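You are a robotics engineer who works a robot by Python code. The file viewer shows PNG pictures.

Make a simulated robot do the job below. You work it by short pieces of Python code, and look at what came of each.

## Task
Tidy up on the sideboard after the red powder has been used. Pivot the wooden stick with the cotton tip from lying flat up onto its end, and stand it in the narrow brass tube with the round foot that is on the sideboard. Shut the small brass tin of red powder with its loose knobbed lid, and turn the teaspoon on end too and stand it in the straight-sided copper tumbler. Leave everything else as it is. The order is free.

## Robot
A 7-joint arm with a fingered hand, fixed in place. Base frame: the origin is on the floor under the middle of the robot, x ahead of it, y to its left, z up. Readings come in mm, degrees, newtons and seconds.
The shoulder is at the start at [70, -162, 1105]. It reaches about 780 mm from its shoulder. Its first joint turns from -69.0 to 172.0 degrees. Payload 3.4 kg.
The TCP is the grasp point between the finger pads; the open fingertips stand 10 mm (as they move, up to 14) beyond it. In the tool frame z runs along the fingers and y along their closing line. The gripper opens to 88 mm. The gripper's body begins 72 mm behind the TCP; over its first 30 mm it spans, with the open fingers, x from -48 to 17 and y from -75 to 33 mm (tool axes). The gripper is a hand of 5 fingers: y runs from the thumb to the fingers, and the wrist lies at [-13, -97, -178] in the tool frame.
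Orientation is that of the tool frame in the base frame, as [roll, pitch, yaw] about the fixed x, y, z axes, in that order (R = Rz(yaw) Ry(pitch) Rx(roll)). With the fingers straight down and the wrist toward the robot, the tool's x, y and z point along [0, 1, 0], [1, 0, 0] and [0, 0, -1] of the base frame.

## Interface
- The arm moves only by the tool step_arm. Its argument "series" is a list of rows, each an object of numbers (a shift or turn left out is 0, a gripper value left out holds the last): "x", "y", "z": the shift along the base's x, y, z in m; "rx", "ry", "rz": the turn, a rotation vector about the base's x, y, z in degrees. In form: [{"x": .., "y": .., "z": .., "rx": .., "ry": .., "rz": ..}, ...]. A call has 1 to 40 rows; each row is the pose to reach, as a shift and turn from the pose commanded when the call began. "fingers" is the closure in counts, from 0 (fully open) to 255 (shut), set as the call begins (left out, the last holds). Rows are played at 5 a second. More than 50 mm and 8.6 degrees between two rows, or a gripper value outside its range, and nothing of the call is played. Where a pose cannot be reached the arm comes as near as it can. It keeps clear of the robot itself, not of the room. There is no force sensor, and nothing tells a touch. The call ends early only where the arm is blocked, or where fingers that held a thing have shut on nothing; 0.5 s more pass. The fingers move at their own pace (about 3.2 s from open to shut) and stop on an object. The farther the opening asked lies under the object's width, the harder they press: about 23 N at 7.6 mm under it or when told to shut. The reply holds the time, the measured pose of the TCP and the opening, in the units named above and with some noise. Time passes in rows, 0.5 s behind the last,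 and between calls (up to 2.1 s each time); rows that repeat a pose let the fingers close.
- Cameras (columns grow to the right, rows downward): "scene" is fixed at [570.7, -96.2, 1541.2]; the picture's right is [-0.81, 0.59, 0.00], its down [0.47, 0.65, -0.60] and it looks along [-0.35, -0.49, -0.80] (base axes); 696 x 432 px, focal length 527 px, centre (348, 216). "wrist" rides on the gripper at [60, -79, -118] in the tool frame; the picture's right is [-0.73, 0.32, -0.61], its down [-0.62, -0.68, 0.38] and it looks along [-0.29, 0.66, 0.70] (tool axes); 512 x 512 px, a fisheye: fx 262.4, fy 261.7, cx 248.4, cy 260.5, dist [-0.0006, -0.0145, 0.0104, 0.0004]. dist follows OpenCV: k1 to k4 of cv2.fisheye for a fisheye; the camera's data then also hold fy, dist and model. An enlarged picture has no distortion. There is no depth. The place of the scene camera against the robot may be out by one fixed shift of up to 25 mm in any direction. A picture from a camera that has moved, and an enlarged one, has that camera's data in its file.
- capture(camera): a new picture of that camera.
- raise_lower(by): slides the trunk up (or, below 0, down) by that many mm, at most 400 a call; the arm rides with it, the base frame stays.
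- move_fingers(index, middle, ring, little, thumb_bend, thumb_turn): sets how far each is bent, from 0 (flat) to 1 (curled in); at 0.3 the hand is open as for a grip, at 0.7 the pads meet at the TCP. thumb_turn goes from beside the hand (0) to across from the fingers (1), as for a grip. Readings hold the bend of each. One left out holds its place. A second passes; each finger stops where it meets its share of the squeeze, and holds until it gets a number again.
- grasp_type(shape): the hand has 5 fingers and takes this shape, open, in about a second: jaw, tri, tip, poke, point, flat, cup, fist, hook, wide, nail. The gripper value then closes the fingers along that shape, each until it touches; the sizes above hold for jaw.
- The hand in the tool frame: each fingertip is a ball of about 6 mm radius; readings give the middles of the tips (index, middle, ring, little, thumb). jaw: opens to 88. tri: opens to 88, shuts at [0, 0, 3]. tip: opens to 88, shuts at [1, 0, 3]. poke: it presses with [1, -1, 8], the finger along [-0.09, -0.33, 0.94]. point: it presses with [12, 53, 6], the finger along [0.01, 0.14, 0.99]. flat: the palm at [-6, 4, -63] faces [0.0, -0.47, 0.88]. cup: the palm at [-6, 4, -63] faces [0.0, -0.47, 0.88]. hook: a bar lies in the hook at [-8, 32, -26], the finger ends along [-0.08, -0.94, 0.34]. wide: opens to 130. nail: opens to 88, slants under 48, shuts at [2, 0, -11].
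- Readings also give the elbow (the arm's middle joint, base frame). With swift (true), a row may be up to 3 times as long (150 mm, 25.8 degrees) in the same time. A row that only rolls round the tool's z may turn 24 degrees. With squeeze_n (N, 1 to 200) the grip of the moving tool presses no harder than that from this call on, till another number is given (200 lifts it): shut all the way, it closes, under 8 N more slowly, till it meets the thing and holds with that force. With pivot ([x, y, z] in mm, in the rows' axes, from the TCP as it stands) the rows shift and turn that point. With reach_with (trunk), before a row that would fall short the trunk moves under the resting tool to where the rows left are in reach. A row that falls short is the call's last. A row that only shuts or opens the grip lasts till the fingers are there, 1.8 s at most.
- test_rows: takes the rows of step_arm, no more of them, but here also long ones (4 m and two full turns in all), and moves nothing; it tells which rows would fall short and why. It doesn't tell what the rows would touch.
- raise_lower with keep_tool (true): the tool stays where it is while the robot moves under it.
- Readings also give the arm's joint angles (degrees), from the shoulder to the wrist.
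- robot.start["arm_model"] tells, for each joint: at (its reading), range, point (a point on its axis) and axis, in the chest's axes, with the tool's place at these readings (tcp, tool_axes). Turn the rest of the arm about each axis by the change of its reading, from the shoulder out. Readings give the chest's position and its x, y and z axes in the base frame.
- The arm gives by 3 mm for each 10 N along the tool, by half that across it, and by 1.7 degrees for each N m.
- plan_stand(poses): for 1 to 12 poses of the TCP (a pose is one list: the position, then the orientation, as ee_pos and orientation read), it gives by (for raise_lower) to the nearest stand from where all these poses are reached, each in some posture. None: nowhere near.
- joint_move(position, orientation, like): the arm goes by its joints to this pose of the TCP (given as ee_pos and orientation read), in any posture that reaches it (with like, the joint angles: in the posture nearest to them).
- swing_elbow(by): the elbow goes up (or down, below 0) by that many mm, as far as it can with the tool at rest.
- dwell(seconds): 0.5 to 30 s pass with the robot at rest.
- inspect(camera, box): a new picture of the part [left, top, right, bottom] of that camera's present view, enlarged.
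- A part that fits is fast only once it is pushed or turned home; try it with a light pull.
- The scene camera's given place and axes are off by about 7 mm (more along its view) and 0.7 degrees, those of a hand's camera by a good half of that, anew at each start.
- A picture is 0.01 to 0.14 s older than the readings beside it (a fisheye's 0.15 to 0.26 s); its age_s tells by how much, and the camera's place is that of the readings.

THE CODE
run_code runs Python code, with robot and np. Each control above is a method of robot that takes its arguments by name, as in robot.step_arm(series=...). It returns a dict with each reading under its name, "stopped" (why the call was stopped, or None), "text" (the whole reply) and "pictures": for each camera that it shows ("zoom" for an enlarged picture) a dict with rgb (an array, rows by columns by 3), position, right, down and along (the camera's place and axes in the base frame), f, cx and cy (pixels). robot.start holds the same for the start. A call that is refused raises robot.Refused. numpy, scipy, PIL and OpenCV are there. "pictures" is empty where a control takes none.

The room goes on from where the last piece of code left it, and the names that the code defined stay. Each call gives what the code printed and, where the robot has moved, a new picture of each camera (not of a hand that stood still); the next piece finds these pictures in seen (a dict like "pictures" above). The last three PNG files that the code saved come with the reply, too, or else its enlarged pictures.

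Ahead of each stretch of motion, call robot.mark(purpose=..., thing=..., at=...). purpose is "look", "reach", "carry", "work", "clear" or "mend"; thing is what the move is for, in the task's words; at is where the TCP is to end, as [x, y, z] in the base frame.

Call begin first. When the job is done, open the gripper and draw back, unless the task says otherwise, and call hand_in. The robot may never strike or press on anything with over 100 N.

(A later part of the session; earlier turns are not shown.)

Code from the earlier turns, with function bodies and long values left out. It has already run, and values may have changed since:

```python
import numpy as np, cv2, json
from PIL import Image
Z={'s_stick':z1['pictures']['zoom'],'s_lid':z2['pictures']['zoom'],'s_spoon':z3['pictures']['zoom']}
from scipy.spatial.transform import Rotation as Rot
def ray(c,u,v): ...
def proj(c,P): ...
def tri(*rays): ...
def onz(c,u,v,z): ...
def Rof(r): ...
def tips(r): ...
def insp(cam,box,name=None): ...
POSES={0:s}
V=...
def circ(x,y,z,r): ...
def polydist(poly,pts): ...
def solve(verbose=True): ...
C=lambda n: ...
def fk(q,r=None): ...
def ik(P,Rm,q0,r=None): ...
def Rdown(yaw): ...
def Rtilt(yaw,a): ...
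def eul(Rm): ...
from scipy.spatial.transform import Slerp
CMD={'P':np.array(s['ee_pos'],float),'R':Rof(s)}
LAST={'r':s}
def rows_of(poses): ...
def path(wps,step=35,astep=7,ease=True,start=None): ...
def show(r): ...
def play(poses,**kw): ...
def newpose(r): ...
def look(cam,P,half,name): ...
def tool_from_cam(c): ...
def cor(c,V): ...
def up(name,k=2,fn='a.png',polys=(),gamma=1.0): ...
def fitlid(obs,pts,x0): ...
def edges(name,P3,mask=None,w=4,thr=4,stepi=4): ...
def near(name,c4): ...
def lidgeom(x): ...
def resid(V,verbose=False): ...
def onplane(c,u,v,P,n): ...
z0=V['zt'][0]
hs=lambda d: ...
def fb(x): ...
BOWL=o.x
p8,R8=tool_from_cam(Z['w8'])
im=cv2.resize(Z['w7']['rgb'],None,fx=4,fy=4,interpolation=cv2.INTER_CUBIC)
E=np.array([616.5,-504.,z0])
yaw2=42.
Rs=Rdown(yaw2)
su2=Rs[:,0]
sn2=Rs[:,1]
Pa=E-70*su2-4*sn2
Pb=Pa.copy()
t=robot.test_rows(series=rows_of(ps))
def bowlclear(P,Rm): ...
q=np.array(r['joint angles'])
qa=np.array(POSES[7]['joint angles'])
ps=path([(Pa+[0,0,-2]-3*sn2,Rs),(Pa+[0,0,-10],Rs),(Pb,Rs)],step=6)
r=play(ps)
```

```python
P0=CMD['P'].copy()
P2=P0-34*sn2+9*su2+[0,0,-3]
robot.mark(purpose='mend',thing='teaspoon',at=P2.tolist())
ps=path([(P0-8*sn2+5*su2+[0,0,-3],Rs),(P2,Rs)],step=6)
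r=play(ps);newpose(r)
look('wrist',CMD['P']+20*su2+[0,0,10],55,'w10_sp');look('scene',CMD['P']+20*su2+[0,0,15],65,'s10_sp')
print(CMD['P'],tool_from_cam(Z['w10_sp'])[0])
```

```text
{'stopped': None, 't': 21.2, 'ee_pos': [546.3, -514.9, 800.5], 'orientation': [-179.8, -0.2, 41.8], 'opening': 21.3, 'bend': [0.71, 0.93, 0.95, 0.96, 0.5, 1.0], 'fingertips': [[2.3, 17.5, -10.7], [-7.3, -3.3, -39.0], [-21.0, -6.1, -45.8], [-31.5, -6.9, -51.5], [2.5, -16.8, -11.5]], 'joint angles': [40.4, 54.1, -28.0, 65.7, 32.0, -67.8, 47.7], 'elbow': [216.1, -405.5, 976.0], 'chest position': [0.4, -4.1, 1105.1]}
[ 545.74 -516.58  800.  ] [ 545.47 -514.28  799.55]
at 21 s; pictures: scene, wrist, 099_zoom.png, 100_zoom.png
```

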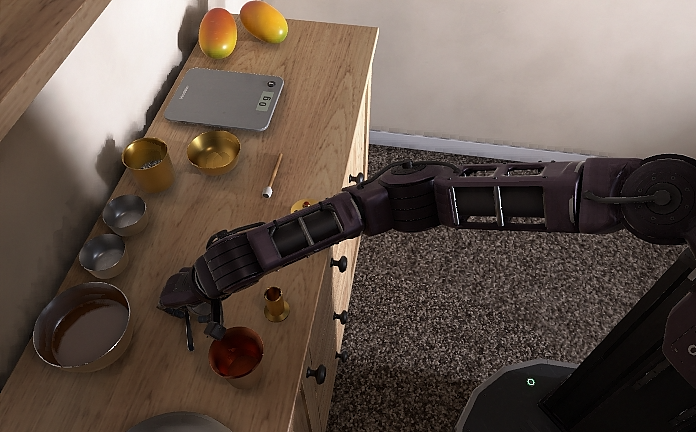

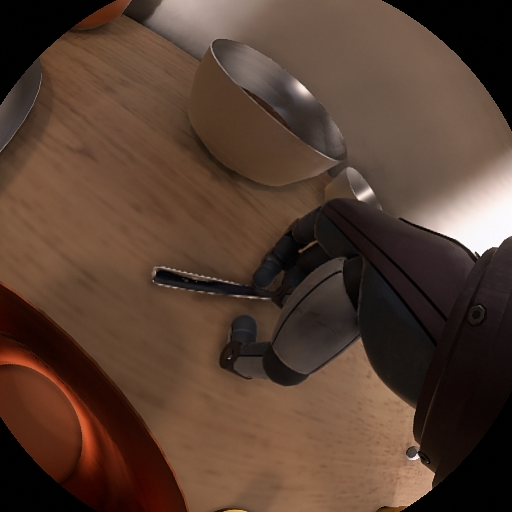

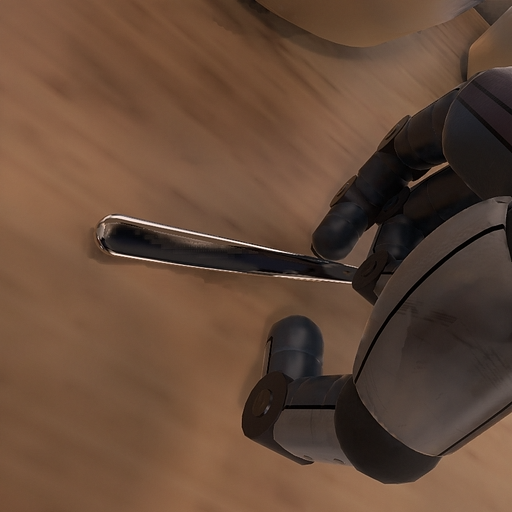

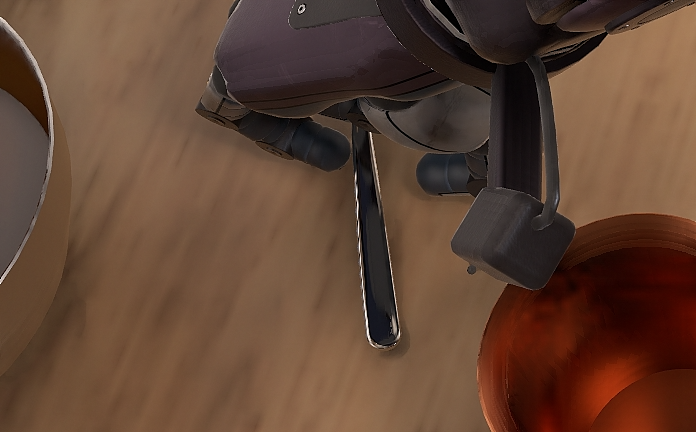

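```python
V['pn10']=np.zeros(6)
E=onz(C('s10_sp'),385,348,z0+2.2);print(E,onz(C('w10_sp'),97,235,z0+2.2))
for n,pts in [('s10_sp',[(382,320),(375,260),(368,200),(362,140)]),('w10_sp',[(130,239),(200,252),(270,263),(345,274)])]:
    L=[]
    for u,v in pts:
        h=5
        for _ in range(5):
            P=onz(C(n),u,v,z0+h);dd=np.linalg.norm((P-E)[:2]);h=hs(dd)
        print(n,P,round(dd,1));L.append(P)
    print('dir',np.degrees(np.arctan2(*(L[0]-L[-1])[1::-1])))
for i,b in [(0,(329,150)),(4,(437,173))]:
    tp=CMD['P']+CMD['R']@r['fingertips'][i];print(i,onz(C('s10_sp'),*b,tp[2])-tp)
print('cam dot',onz(C('s10_sp'),471,270,918),C('w10')['position'])
for uv in [(451,243),(537,290),(576,232),(497,190)]: print(onz(C('s10_sp'),*uv,925))
```

```text
[ 569.03 -467.84  803.02] [ 571.03 -464.96  803.02]
s10_sp [ 566.14 -476.13  802.36] 8.8
s10_sp [ 559.96 -492.98  803.46] 26.7
s10_sp [ 553.65 -508.9   806.94] 43.8
s10_sp [ 546.99 -524.94  810.46] 61.2
dir 68.57958907595406
w10_sp [ 569.13 -472.07  802.7 ] 4.2
w10_sp [ 563.23 -488.3   802.83] 21.3
w10_sp [ 556.29 -505.18  806.01] 39.5
w10_sp [ 548.01 -525.18  810.44] 61.1
dir 68.31568130544197
0 [-3.17  0.65 -0.  ]
4 [-2.13 -0.08  0.  ]
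cam dot [ 542.99 -414.03  918.  ] [ 537.63 -419.89  913.2 ]
[ 543.96 -419.23  925.  ]
[ 532.96 -396.85  925.  ]
[ 518.71 -404.56  925.  ]
[ 528.94 -425.18  925.  ]
at 21 s; pictures: none, as the robot has not moved
```

```python
Rs=Rdown(68.4);su2=Rs[:,0];sn2=Rs[:,1]
Pg=np.array([572.3,-468,800.])-37.4*su2-0.35*sn2
robot.mark(purpose='reach',thing='teaspoon',at=[float(Pg[0]),float(Pg[1]),796.5])
ps=path([(Pg,Rs),(Pg+[0,0,-3.5],Rs)],step=4,astep=4)
print(robot.test_rows(series=rows_of(ps))['text'])
r=play(ps);newpose(r)
look('wrist',CMD['P']+[0,0,10],40,'w11_sp');look('scene',CMD['P']+[0,0,15],45,'s11_sp')
print(CMD['P'],tool_from_cam(Z['w11_sp'])[0])
```

```text
every row is in reach
fingertips at the last pose, as now bent (base frame): [[576.0, -505.0, 808.0], [554.0, -506.0, 836.0], [546.0, -518.0, 843.0], [541.0, -527.0, 849.0], [544.0, -493.0, 809.0]]
{'stopped': None, 't': 23.3, 'ee_pos': [561.5, -501.9, 796.5], 'orientation': [179.9, 0.0, 68.4], 'opening': 21.3, 'bend': [0.71, 0.93, 0.95, 0.96, 0.5, 1.0], 'fingertips': [[2.3, 17.5, -10.7], [-7.3, -3.3, -39.0], [-21.0, -6.1, -45.8], [-31.5, -6.9, -51.5], [2.5, -16.8, -11.5]], 'joint angles': [41.4, 56.1, -30.1, 61.3, 51.2, -55.5, 15.5], 'elbow': [208.6, -410.6, 981.9], 'chest position': [0.5, -4.1, 1105.2]}
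[ 558.21 -502.64  796.5 ] [ 559.61 -501.6   797.84]
at 23 s; pictures: scene, wrist, 105_zoom.png, 106_zoom.png
```

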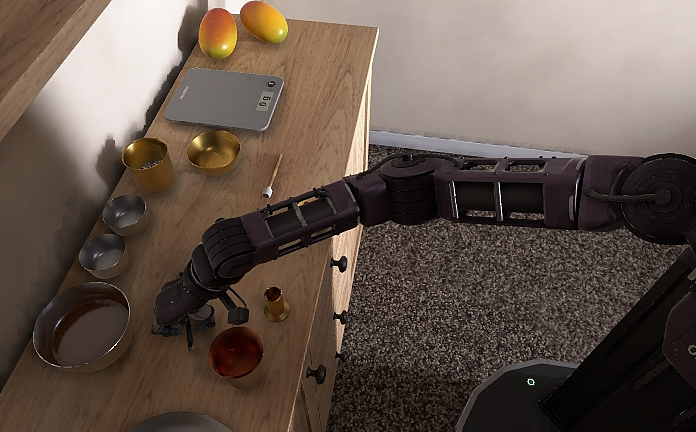

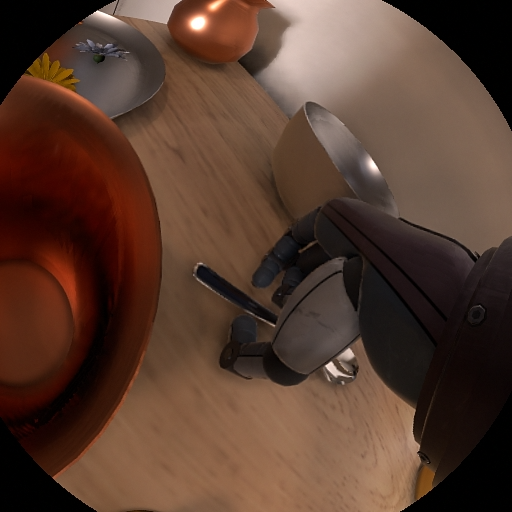

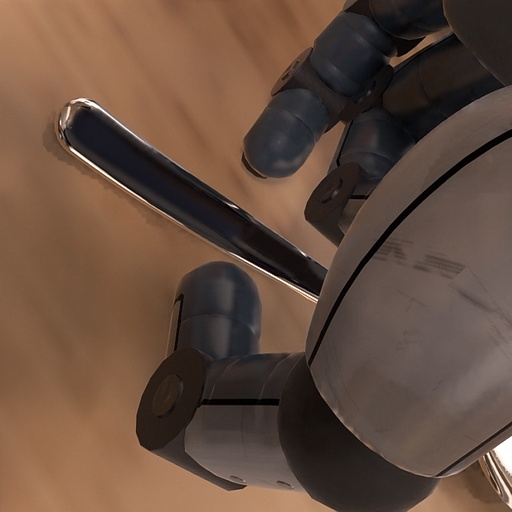

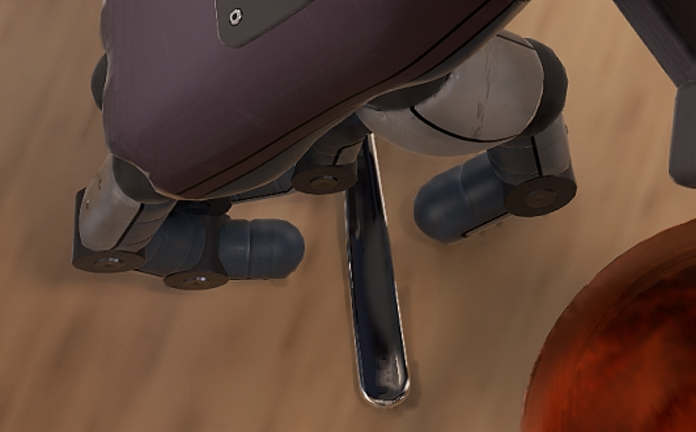

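```python
V['pn11']=np.zeros(6)
for lab,a,b in [('index',(273,148),(275,249)),('thumb',(217,304),(447,209)),('end',(64,108),(387,405))]:
    print(lab,tri(ray(C('w11_sp'),*a),ray(C('s11_sp'),*b)))
# rectify both views on the table plane and compare the grain
def rect(name,c0,half,z,res=4):
    xs=np.arange(-half,half,1/res);X,Y=np.meshgrid(xs+c0[0],xs+c0[1]);uv=proj(C(name),np.stack([X,Y,z+0*X],-1)).astype(np.float32)
    return cv2.remap(Z[name]['rgb'],uv[...,0],uv[...,1],cv2.INTER_LINEAR)
A=rect('w11_sp',(560,-490),45,z0);B=rect('s11_sp',(560,-490),45,z0);D=rect('w1_spoon',(560,-490),45,z0)
Image.fromarray(np.hstack([A,B,D])).save('a.png')
look('wrist',CMD['P']+[0,0,9],22,'w11_tips');up('w11_tips',2,'b.png',gamma=.55)
```

```text
index (array([ 572.81, -503.12,  812.41]), [np.float64(0.694494087822426), np.float64(0.6944940878225292)])
thumb (array([ 542.43, -490.16,  815.17]), [np.float64(0.5111049887993957), np.float64(0.511104988799424)])
end (array([ 568.91, -464.53,  808.56]), [np.float64(0.1432232702598927), np.float64(0.14322327025994425)])
at 23 s; pictures: a.png, b.png
```

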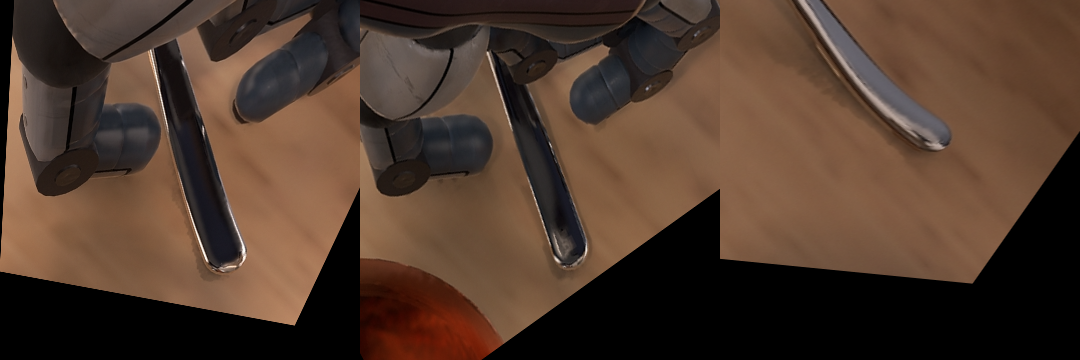

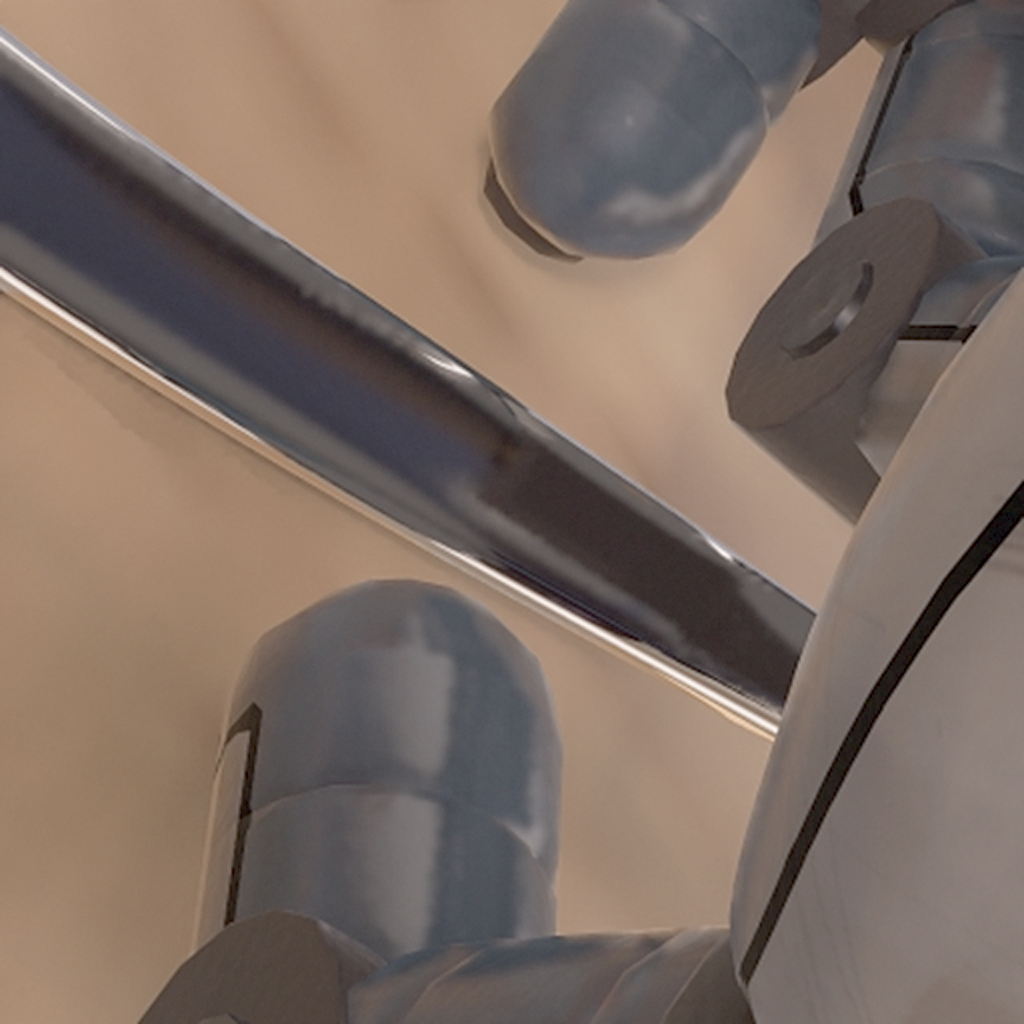

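```python
P1=CMD['P']-1.5*sn2+[0,0,-1.3]
r=play([(P1,Rs)]*6,fingers=255,squeeze_n=5);newpose(r)
look('wrist',CMD['P']+[0,0,10],40,'w12_sp');look('scene',CMD['P']+[0,0,15],45,'s12_sp')
print(CMD['P'],tool_from_cam(Z['w12_sp'])[0])
```

```text
{'stopped': None, 't': 25.0, 'ee_pos': [557.2, -500.8, 796.5], 'orientation': [179.9, 0.0, 68.3], 'opening': 2.3, 'bend': [0.76, 0.97, 0.98, 0.99, 0.5, 1.0], 'fingertips': [[2.8, 3.5, -10.3], [-7.1, -3.1, -45.2], [-19.9, -6.0, -50.9], [-29.8, -7.6, -55.1], [1.6, -12.1, -11.5]], 'joint angles': [40.7, 56.5, -29.9, 62.0, 51.3, -55.3, 16.0], 'elbow': [208.3, -413.4, 981.7], 'chest position': [0.1, -3.8, 1105.3]}
[ 556.81 -502.09  795.2 ] [ 557.59 -501.33  796.46]
at 25 s; pictures: scene, wrist, 112_zoom.png, 113_zoom.png
```

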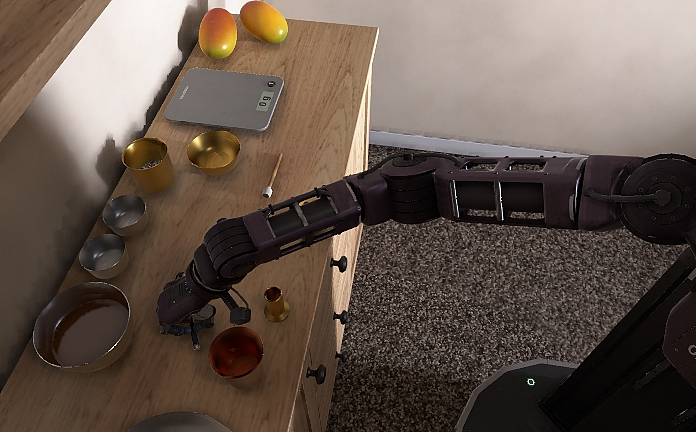

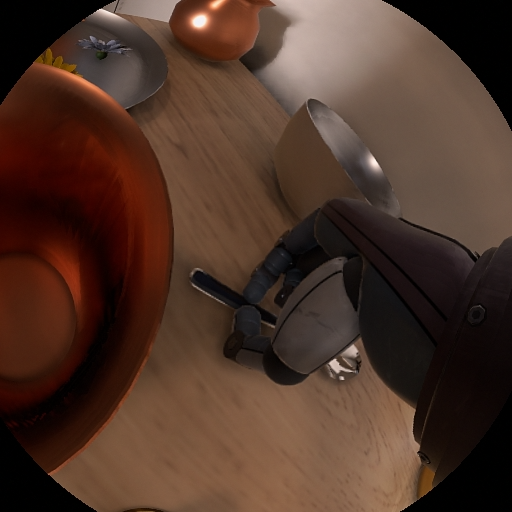

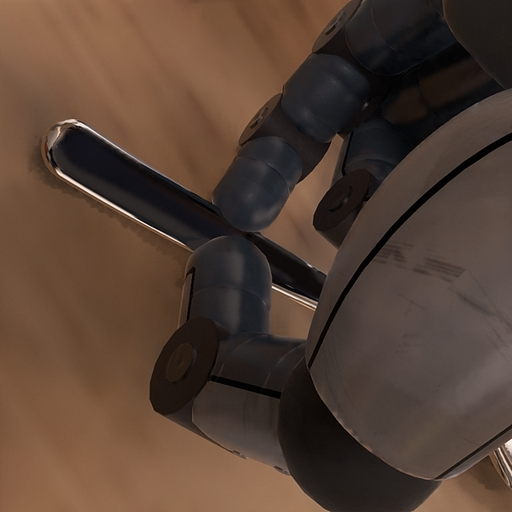

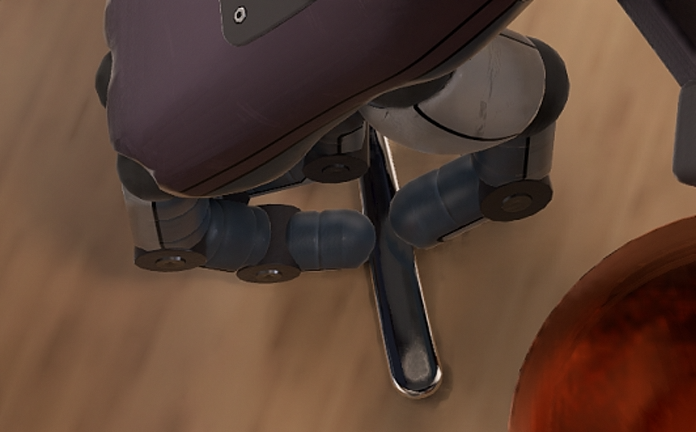

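```python
P0=CMD['P'].copy()
robot.mark(purpose='carry',thing='teaspoon',at=[545.0,-385.0,900.0])
r=play([(P0+[0,0,d],Rs) for d in (3,8,16,24,30)]);newpose(r)
look('wrist',CMD['P']+[0,0,0]-20*su2,70,'w13_sp');look('scene',CMD['P']+[0,0,15],55,'s13_sp')
print(CMD['P'],tool_from_cam(Z['w13_sp'])[0])
```

```text
{'stopped': None, 't': 26.4, 'ee_pos': [556.9, -500.6, 826.7], 'orientation': [179.9, 0.0, 68.3], 'opening': 0.1, 'bend': [0.76, 1.0, 1.0, 1.0, 0.5, 1.0], 'fingertips': [[4.3, 0.3, -9.5], [-7.0, -2.4, -47.9], [-21.0, -4.1, -53.9], [-30.9, -5.1, -57.6], [2.1, -10.2, -10.8]], 'joint angles': [42.4, 58.4, -29.3, 65.5, 51.6, -59.7, 17.1], 'elbow': [205.7, -417.1, 992.2], 'chest position': [0.4, -4.2, 1105.2]}
[ 556.81 -502.09  825.2 ] [ 556.05 -501.55  825.62]
at 26 s; pictures: scene, wrist, 117_zoom.png, 118_zoom.png
```

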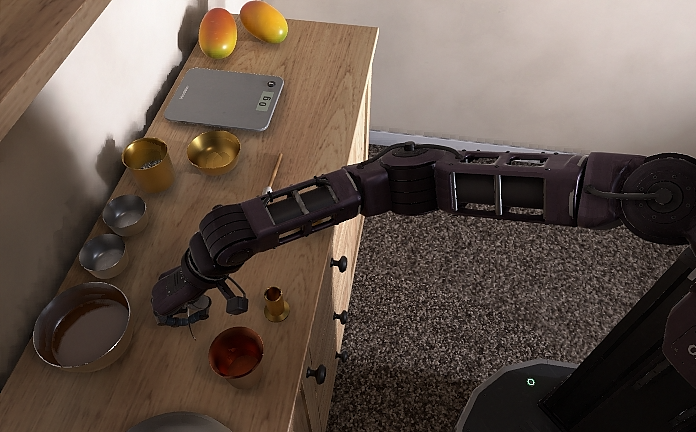

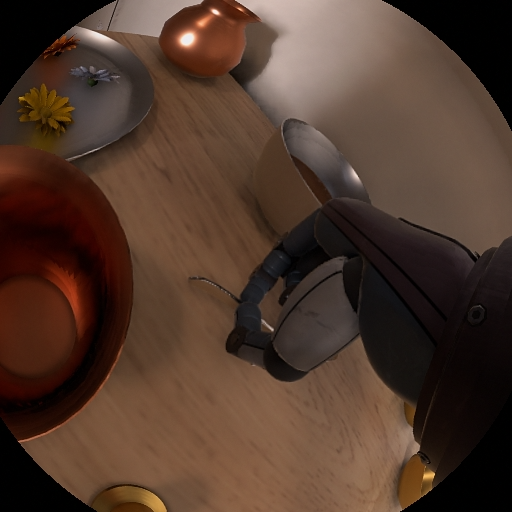

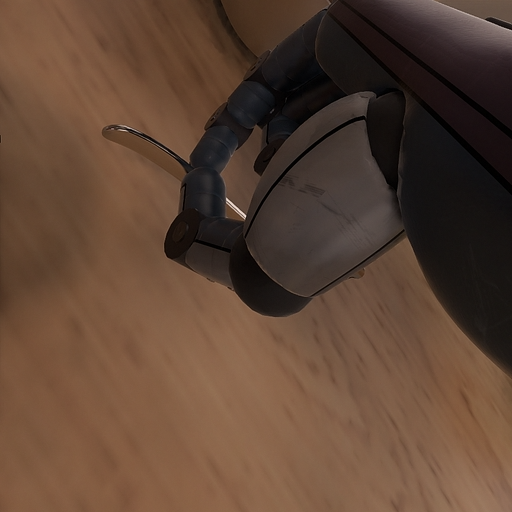

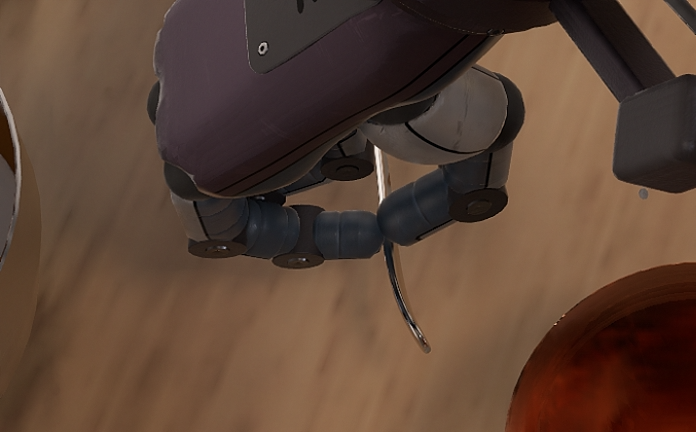

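```python
V['pn13']=np.zeros(6)
p13,R13=tool_from_cam(Z['w13'])
for lab,a,b in [('index',(205,161),(354,234)),('thumb',(203,188),(407,217)),('end',(103,131),(428,350))]:
    P,e=tri(ray(C('w13_sp'),*a),ray(C('s13_sp'),*b));print(lab,P,R13.T@(P-p13),e[0])
z=insp('wrist',[180,250,300,370],'w13_b');z['pose']=13;up('w13_b',2,'a.png',gamma=.55)
z=insp('wrist',[290,320,370,400],'w13_c');z['pose']=13;up('w13_c',1,'b.png',gamma=.55)
z=insp('scene',[160,295,215,345],'s13_b');z['pose']=13;up('s13_b',2,'c.png',gamma=.55)
for u,v in [(103,131),(150,150),(185,172),(235,208),(357,275)]:
    P=onplane(C('w13_sp'),u,v,p13-5*R13[:,1],R13[:,1]);print((u,v),R13.T@(P-p13))
```

```text
index [ 557.78 -497.93  836.3 ] [  3.98   0.28 -10.69] 0.6632358725039879
thumb [ 545.58 -490.67  844.36] [  6.22 -13.73 -18.77] 0.0010559142256707367
end [ 556.35 -461.12  837.68] [ 37.67 -14.61 -12.17] 0.30095970292895613
(103, 131) [34.41 -5.    3.26]
(150, 150) [20.45 -5.   -4.3 ]
(185, 172) [ 7.59 -5.   -6.45]
(235, 208) [-13.48  -5.    -7.59]
(357, 275) [-59.47  -5.   -20.39]
at 26 s; pictures: a.png, b.png, c.png
```

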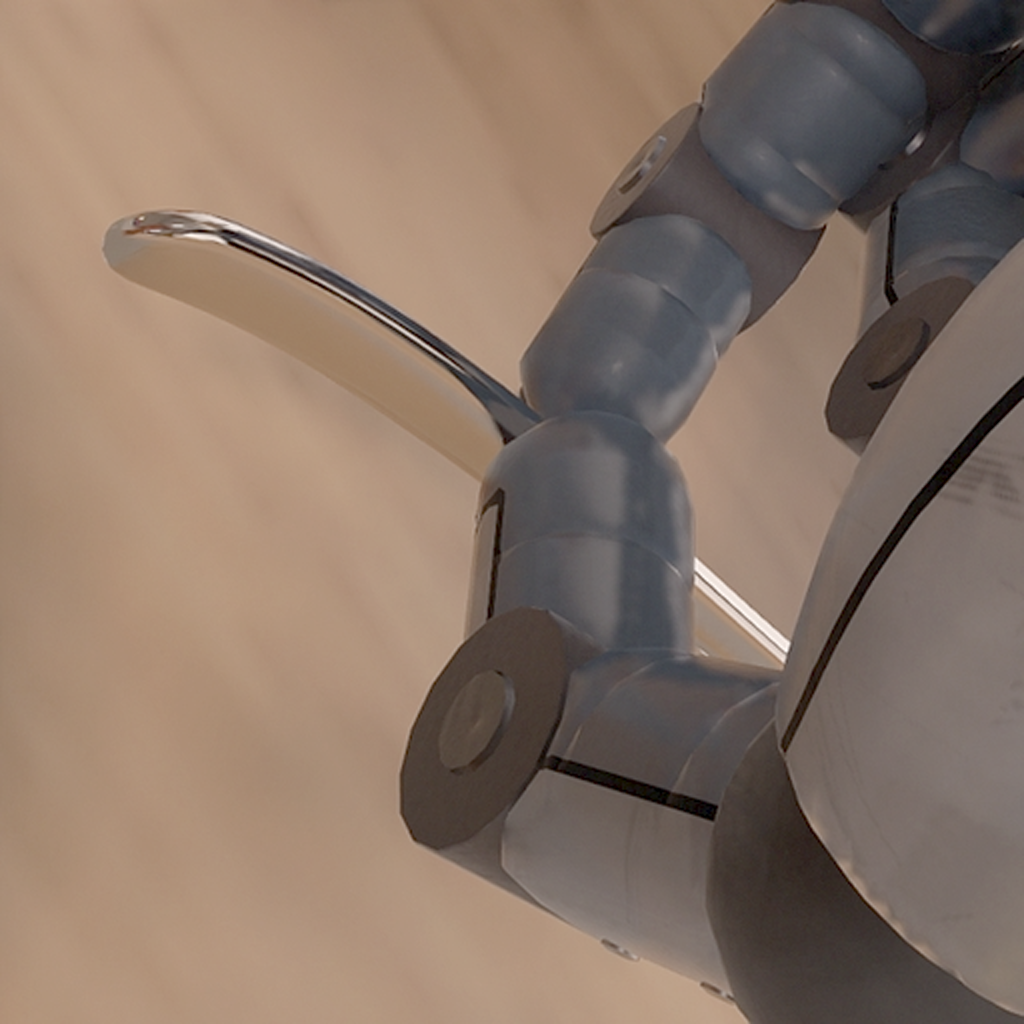

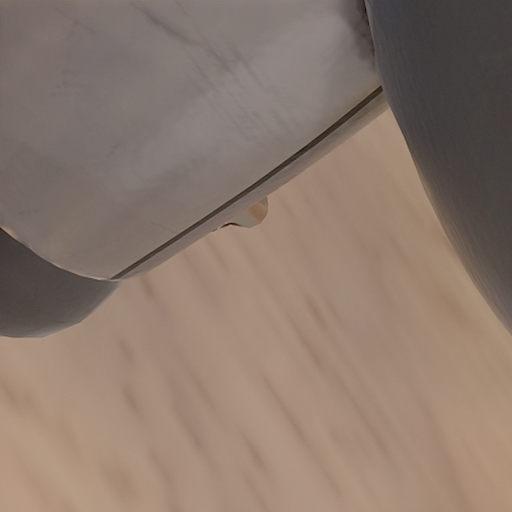

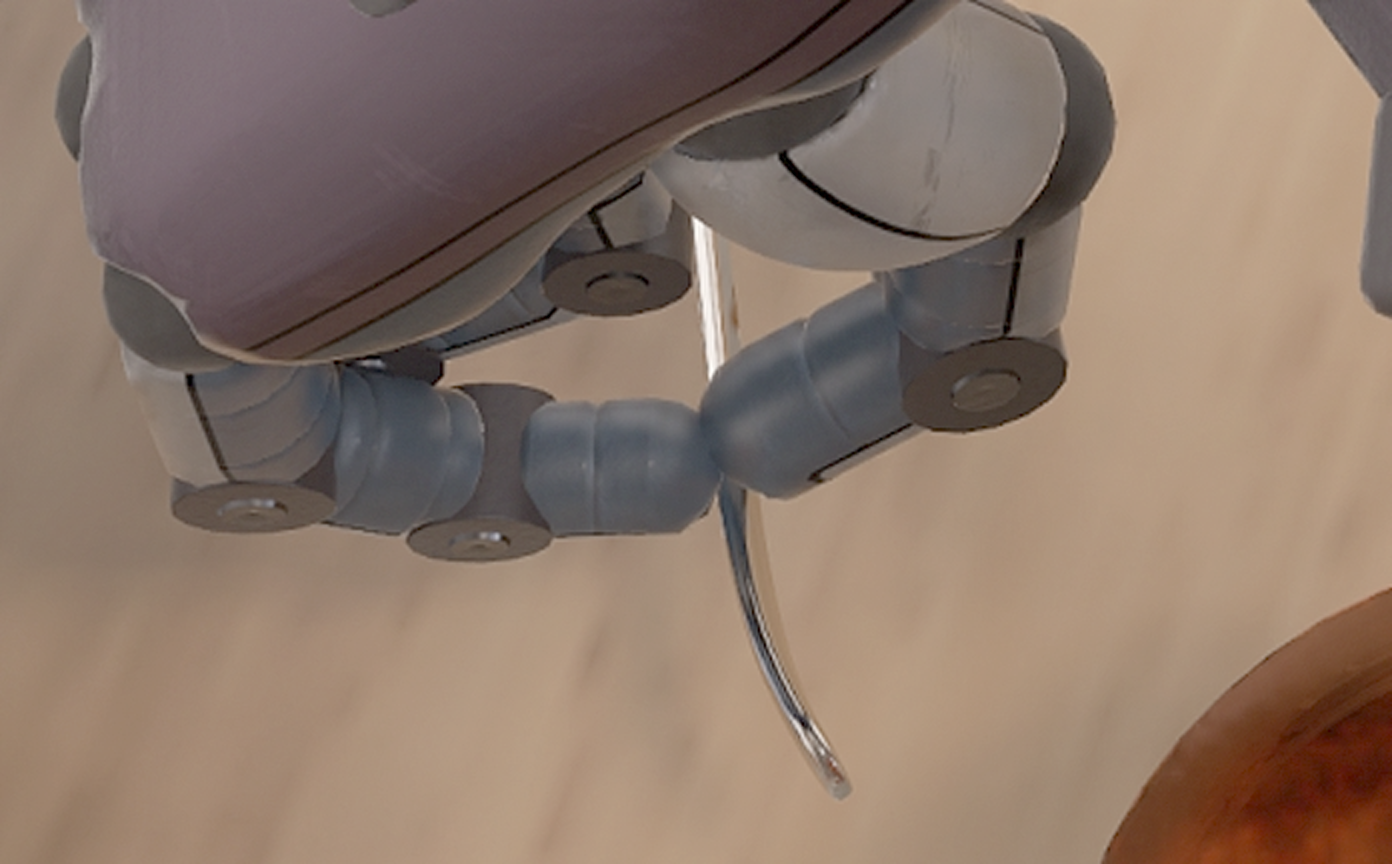

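```python
def Rfrom(zt_,yaw):
    zt_=np.array(zt_,float);zt_/=np.linalg.norm(zt_);f=np.cross(zt_,[0,1,0]);f/=np.linalg.norm(f)
    A=np.array([f,np.cross(zt_,f),zt_])
    return Rot.from_euler('z',yaw,degrees=True).as_matrix()@A
ZT=(0.88,-0.12,-0.46)
tipT=np.array([-96,17,8.]);pinT=np.array([3,-5,-4.])
def chk(ps,every=4):
    q=np.array(LAST['r']['joint angles'])
    for i,(P,Rm) in enumerate(ps):
        q,e=ik(P,Rm,q,LAST['r'])
        if i%every==0 or i==len(ps)-1: pts=fk(q,LAST['r'])[2];print(i,P.round(0),q.round(0),round(e,1),'el',pts[3].round(0),'wr',pts[5].round(0),'tip',(P+Rm@tipT).round(0))
    print(robot.test_rows(series=rows_of(ps))['text'])
for yw in (55,40):
    Rf=Rfrom(ZT,yw);print(yw,Rf@(pinT-tipT))
    Rh=Slerp([0,1],Rot.from_matrix([Rs,Rf]))(.5).as_matrix()
    ps=path([([556,-497,890],Rh),([552,-480,965],Rf),([550,-455,1000],Rf),([542,-380,1000],Rf)],step=15,astep=4.5)
    chk(ps)
```

```text
55 [11.48 34.96 95.26]
0 [ 557. -502.  829.] [ 42.  59. -28.  65.  54. -59.  16.] 0.0 el [ 205. -420.  994.] wr [ 460. -483. 1006.] tip [ 537. -597.  818.]
4 [ 556. -500.  863.] [ 41.  61. -20.  62.  68. -60.  16.] 0.0 el [ 195. -428. 1001.] wr [ 440. -520. 1028.] tip [ 532. -586.  824.]
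8 [ 556. -496.  900.] [ 38.  62. -12.  60.  81. -61.  18.] 0.0 el [ 186. -433. 1002.] wr [ 419. -548. 1040.] tip [ 532. -566.  837.]
12 [ 554. -488.  940.] [ 33.  62.  -3.  61.  91. -60.  24.] 0.0 el [ 173. -436.  998.] wr [ 398. -563. 1046.] tip [ 533. -537.  858.]
16 [ 551. -468.  989.] [ 28.  64.   3.  70.  95. -58.  36.] 0.0 el [ 158. -442. 1000.] wr [ 385. -552. 1071.] tip [ 535. -503.  899.]
20 [ 547. -421. 1000.] [ 20.  66.   5.  84.  91. -53.  49.] 0.0 el [ 139. -447.  999.] wr [ 381. -505. 1082.] tip [ 530. -455.  910.]
23 [ 542. -380. 1000.] [ 15.  67.   6.  95.  85. -50.  61.] 0.0 el [ 129. -448.  996.] wr [ 376. -464. 1082.] tip [ 526. -414.  910.]
every row is in reach
fingertips at the last pose, as now bent (base frame): [[541.0, -385.0, 1009.0], [517.0, -416.0, 1017.0], [508.0, -423.0, 1007.0], [501.0, -429.0, 1001.0], [531.0, -380.0, 1009.0]]
40 [20.14 30.8  95.26]
0 [ 557. -502.  829.] [ 42.  59. -28.  65.  53. -59.  17.] 0.0 el [ 204. -421.  994.] wr [ 459. -482. 1006.] tip [ 536. -597.  818.]
4 [ 557. -500.  861.] [ 37.  62. -20.  67.  64. -57.  24.] 0.0 el [ 186. -431.  998.] wr [ 436. -507. 1024.] tip [ 527. -586.  824.]
8 [ 556. -496.  895.] [ 30.  64. -12.  70.  73. -53.  33.] 0.0 el [ 165. -440. 1000.] wr [ 412. -523. 1035.] tip [ 523. -567.  835.]
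12 [ 554. -490.  931.] [ 21.  66.  -2.  75.  79. -48.  46.] 0.0 el [ 143. -446.  997.] wr [ 388. -527. 1042.] tip [ 524. -539.  852.]
16 [ 552. -477.  973.] [ 12.  67.   8.  84.  79. -44.  63.] 0.0 el [ 123. -448.  994.] wr [ 370. -515. 1055.] tip [ 527. -506.  883.]
20 [ 548. -435. 1000.] [ 10.  68.   9.  95.  70. -46.  78.] 0.0 el [ 117. -452. 1002.] wr [ 367. -473. 1082.] tip [ 523. -464.  910.]
24 [ 542. -380. 1000.] [  9.  66.   9. 107.  58. -51.  92.] 0.0 el [ 117. -447.  988.] wr [ 360. -418. 1082.] tip [ 517. -409.  910.]
every row is in reach
fingertips at the last pose, as now bent (base frame): [[539.0, -384.0, 1009.0], [508.0, -407.0, 1017.0], [497.0, -413.0, 1007.0], [490.0, -416.0, 1001.0], [531.0, -377.0, 1009.0]]
at 26 s; pictures: scene, wrist
```

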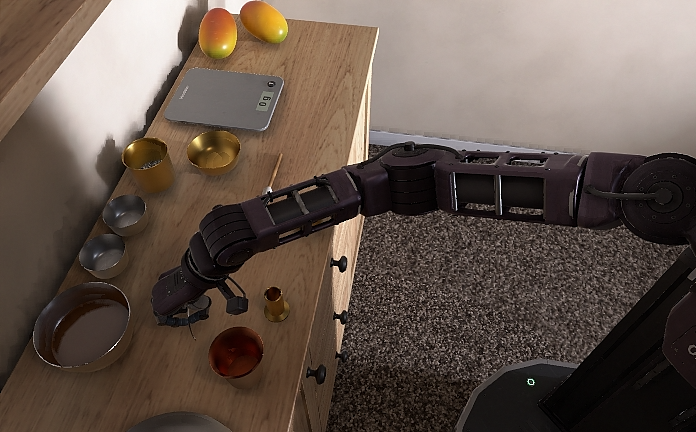

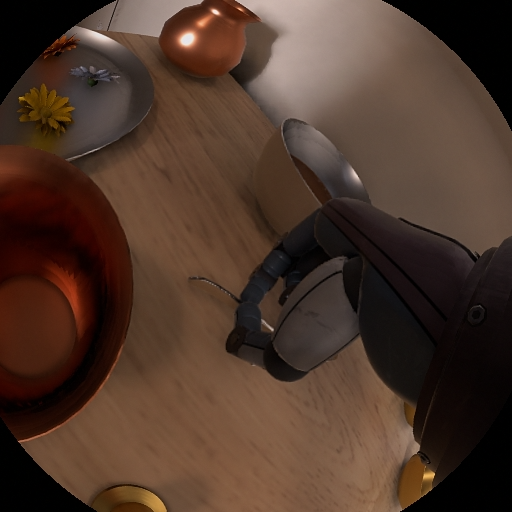

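```python
Rf=Rfrom(ZT,55);Rh=Slerp([0,1],Rot.from_matrix([Rs,Rf]))(.5).as_matrix()
robot.mark(purpose='carry',thing='teaspoon',at=[531.0,-371.0,905.0])
ps=path([([555,-497,890],Rh),([550,-478,960],Rf),([545,-450,995],Rf)],step=15,astep=4.5)
r=play(ps);newpose(r)
mid=CMD['P']+Rf@np.array([-30,0,0.])
look('wrist',mid,80,'w14_sp');look('scene',mid,75,'s14_sp')
print(CMD['P'],tool_from_cam(Z['w14_sp'])[0])
```

```text
{'stopped': None, 't': 30.6, 'ee_pos': [545.1, -447.9, 996.9], 'orientation': [-165.5, -61.8, 42.0], 'opening': 0.1, 'bend': [0.77, 0.97, 0.99, 1.0, 0.51, 1.0], 'fingertips': [[3.9, 2.2, -11.5], [-7.0, -3.2, -44.2], [-20.9, -4.8, -50.2], [-30.4, -6.1, -56.2], [2.4, -8.8, -12.4]], 'joint angles': [22.2, 67.1, 3.1, 77.6, 95.7, -54.2, 42.5], 'elbow': [139.0, -444.8, 1006.5], 'chest position': [0.6, -3.4, 1103.1]}
[ 545. -450.  995.] [ 544.63 -448.24  993.22]
at 31 s; pictures: scene, wrist, 128_zoom.png, 129_zoom.png
```

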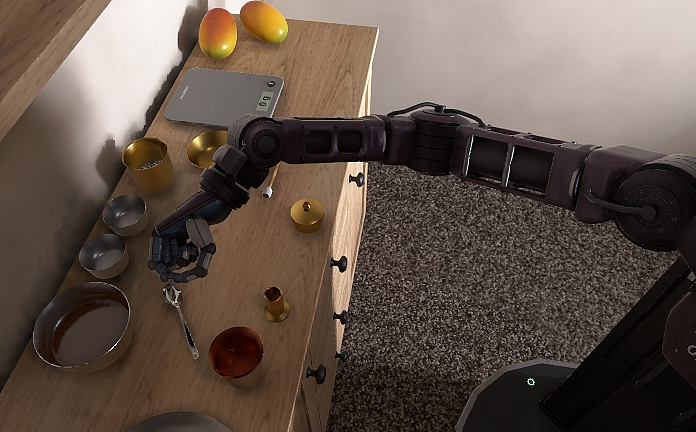

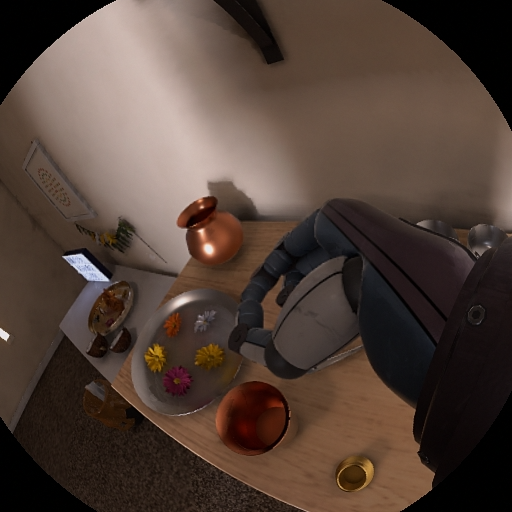

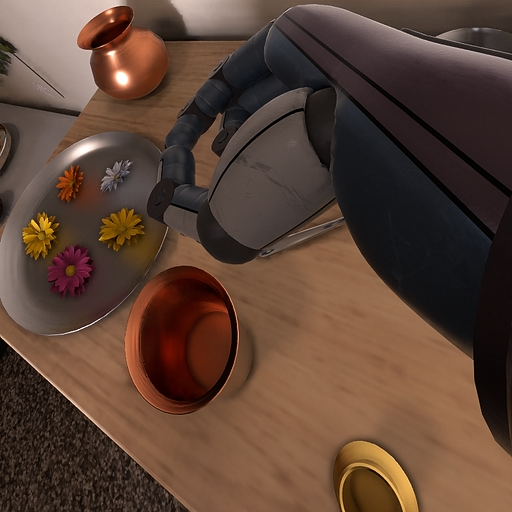

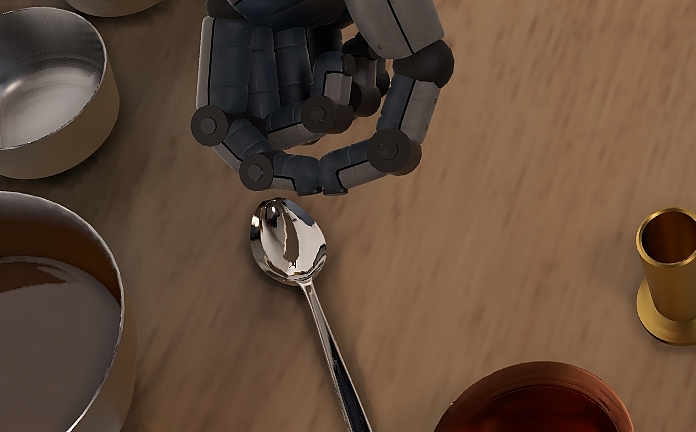

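```python
z=insp('scene',[140,278,225,365],'s14_b');z['pose']=14;up('s14_b',2,'a.png',gamma=.7)
z=insp('scene',[140,230,220,290],'s14_c');z['pose']=14;up('s14_c',1,'b.png',gamma=.6)
V['pn14']=np.zeros(6)
look('wrist',[535,-440,830],60,'w14_b');up('w14_b',2,'c.png',gamma=.8)
```

```text
at 31 s; pictures: a.png, b.png, c.png
```

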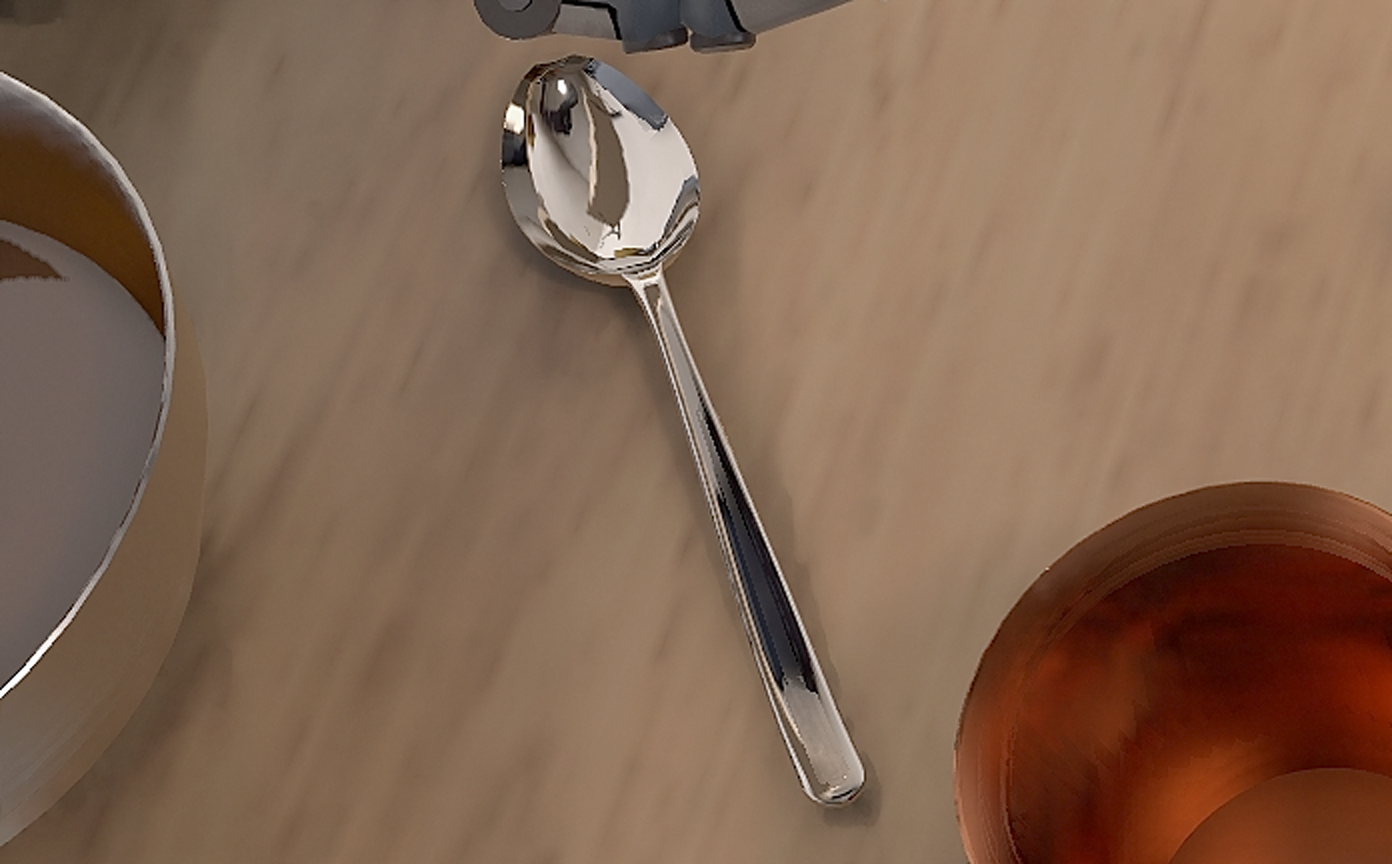

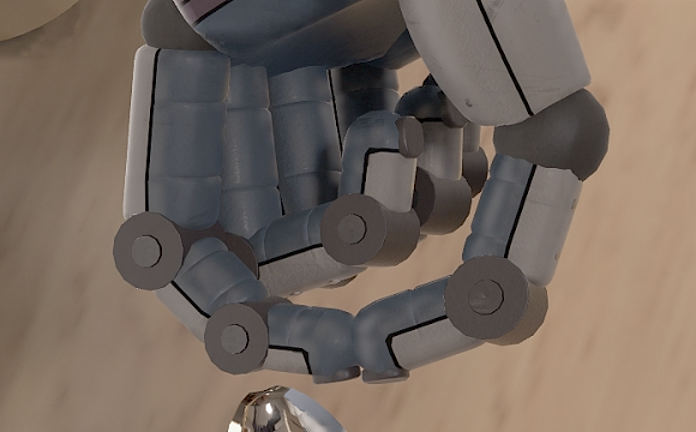

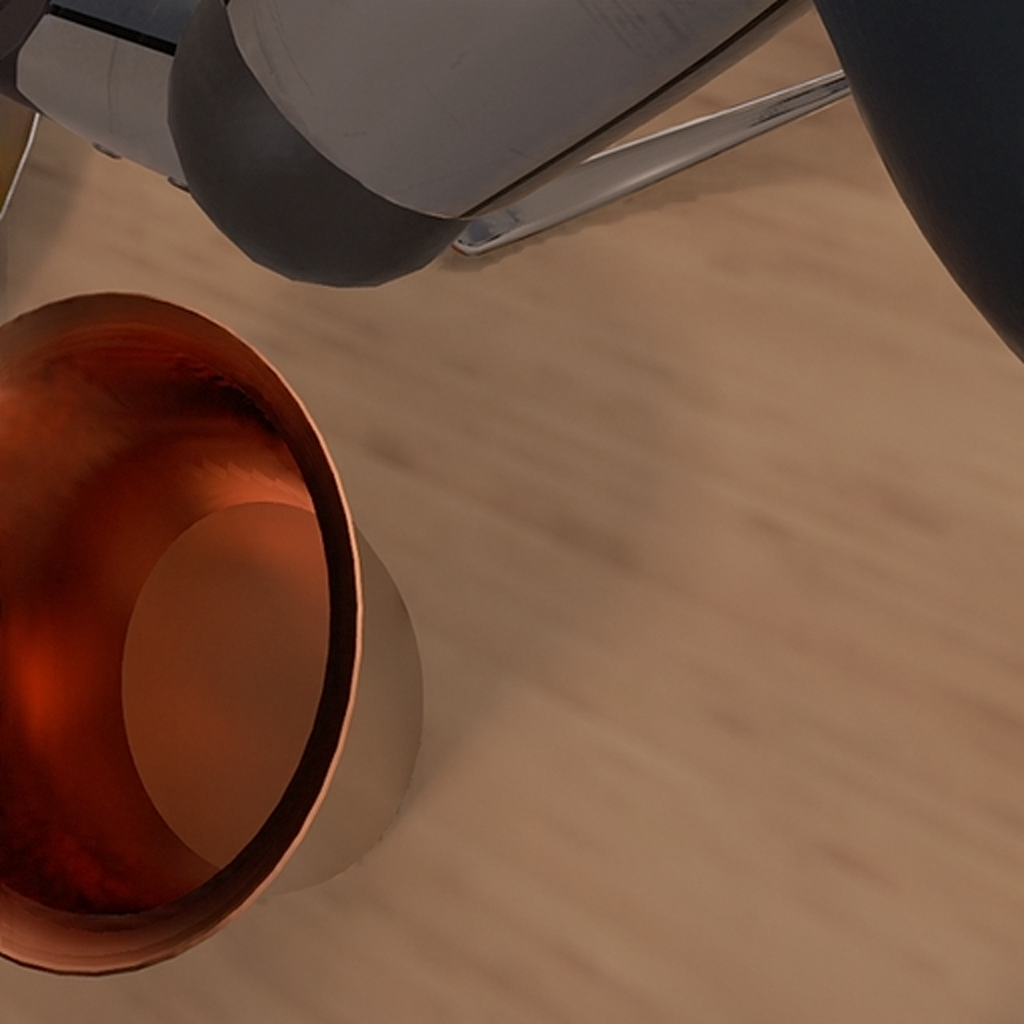

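```python
c=C('s14_b')
E=onz(c,418,402,z0+2.2);N=onz(c,322,138,z0+12.5);T_=onz(c,281,29,z0+11.5);print(E,N,T_,np.linalg.norm(E-T_))
M1=onz(c,375,272,z0+6);M2=onz(c,352,210,z0+10);print(M1,M2,np.linalg.norm(E-M1),np.linalg.norm(E-M2))
yw=np.degrees(np.arctan2(*(E-N)[1::-1]));print(yw)
su3=Rdown(yw)[:,0];sn3=Rdown(yw)[:,1];print((M1-E)@sn3,(M2-E)@sn3)
Rg=Rtilt(yw,-10);print(Rg)
Gp=E-54*su3+[2.0,-0.3,0];Gp[2]=z0+8.5
Pg=Gp-Rg@np.array([0,-1,3.]);print('TCP',Pg,'cam',Pg+Rg@np.array([58,-77,-112]),bowlclear(Pg,Rg))
Ppre=Pg+[0,0,14]
Rh=Slerp([0,1],Rot.from_matrix([Rf,Rg]))(.6).as_matrix()
ps=path([([550,-485,950],Rh),(Pg+[0,0,85],Rg),(Ppre,Rg)],step=18,astep=6)
chk(ps)
```

```text
[ 567.84 -452.69  803.02] [ 554.16 -543.27  813.32] [ 548.32 -587.61  812.32] 136.64225708650406
[ 560.22 -496.01  806.82] [ 557.08 -516.7   810.82] 44.15576334187034 65.38282631206926
81.4063649161407
-1.0646998230785194 -1.0797201540654726
[[ 0.15  0.99 -0.03]
 [ 0.97 -0.15 -0.17]
 [-0.17  0.   -0.98]]
TCP [ 562.84 -506.01  812.27] cam [ 498.15 -418.8   912.5 ] [ 37.94  50.    39.63  28.47 166.01]
0 [ 545. -452.  993.] [ 24.  67.   2.  76.  95. -56.  40.] 0.0 el [ 146. -448. 1007.] wr [ 382. -535. 1082.] tip [ 528. -491.  905.]
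4 [ 547. -471.  973.] [ 41.  67. -12.  70.  84. -66.  25.] 0.0 el [ 175. -445. 1025.] wr [ 408. -533. 1107.] tip [ 529. -541.  908.]
8 [ 551. -488.  945.] [ 50.  65. -22.  68.  70. -70.  12.] 0.0 el [ 197. -437. 1031.] wr [ 436. -512. 1110.] tip [ 539. -579.  912.]
12 [ 562. -506.  904.] [ 53.  61. -31.  67.  55. -68.   1.] 0.0 el [ 217. -425. 1025.] wr [ 467. -480. 1082.] tip [ 563. -603.  908.]
16 [ 563. -506.  837.] [ 46.  59. -33.  65.  53. -59.   1.] 0.0 el [ 213. -419. 1000.] wr [ 470. -473. 1014.] tip [ 565. -603.  846.]
17 [ 563. -506.  826.] [ 45.  58. -33.  64.  52. -58.   1.] 0.0 el [ 213. -417.  996.] wr [ 470. -473. 1004.] tip [ 565. -603.  835.]
every row is in reach
fingertips at the last pose, as now bent (base frame): [[567.0, -499.0, 837.0], [561.0, -503.0, 872.0], [557.0, -515.0, 881.0], [555.0, -523.0, 887.0], [557.0, -499.0, 838.0]]
at 31 s; pictures: scene, wrist
```

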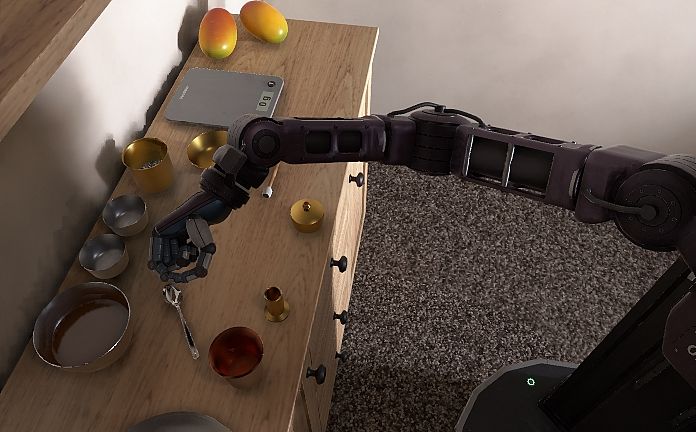

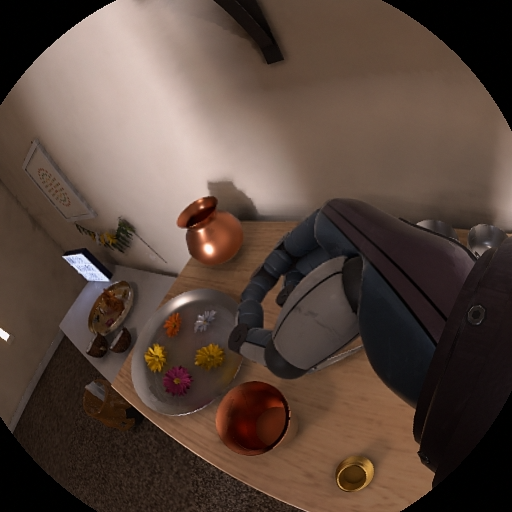

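```python
Pg=Pg-1.0*sn3;Ppre=Pg+[0,0,4]
robot.mark(purpose='mend',thing='teaspoon',at=Pg.tolist())
show(robot.grasp_type(shape='tri'))
ps=path([([550,-485,950],Rh),(Pg+[0,0,85],Rg),(Pg+[0,0,22],Rg)],step=16,astep=6)+[(Pg+[0,0,d],Rg) for d in (15,9,4)]
r=play(ps,fingers=188,squeeze_n=8);newpose(r)
look('wrist',CMD['P'],45,'w15_sp');look('scene',CMD['P']+10*su3,45,'s15_sp')
print(CMD['P'],tool_from_cam(Z['w15_sp'])[0])
```

```text
{'stopped': None, 't': 31.5, 'ee_pos': [545.1, -448.0, 996.7], 'orientation': [-165.5, -61.7, 42.1], 'opening': 80.5, 'bend': [0.33, 0.32, 0.96, 0.99, 0.35, 0.98], 'fingertips': [[6.5, 44.8, 3.8], [-7.9, 46.7, 3.7], [-21.0, -6.0, -48.3], [-30.2, -6.0, -54.6], [0.1, -46.7, 1.8]], 'joint angles': [22.2, 67.0, 3.1, 77.5, 95.8, -54.2, 42.4], 'elbow': [140.2, -444.0, 1002.5], 'chest position': [0.6, -3.4, 1103.1]}
{'stopped': None, 't': 36.2, 'ee_pos': [563.2, -503.3, 816.0], 'orientation': [180.0, 9.8, 81.4], 'opening': 23.7, 'bend': [0.59, 0.59, 0.95, 0.96, 0.59, 1.0], 'fingertips': [[7.5, 18.8, 3.2], [-8.2, 17.4, 3.7], [-21.5, -6.2, -47.4], [-30.7, -7.3, -52.3], [0.7, -18.3, 2.3]], 'joint angles': [44.3, 57.4, -32.7, 63.3, 51.7, -56.8, 1.3], 'elbow': [212.0, -412.2, 995.7], 'chest position': [1.1, -3.3, 1103.1]}
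[ 561.85 -505.86  816.27] [ 561.88 -505.17  817.19]
at 36 s; pictures: scene, wrist, 140_zoom.png, 141_zoom.png
```

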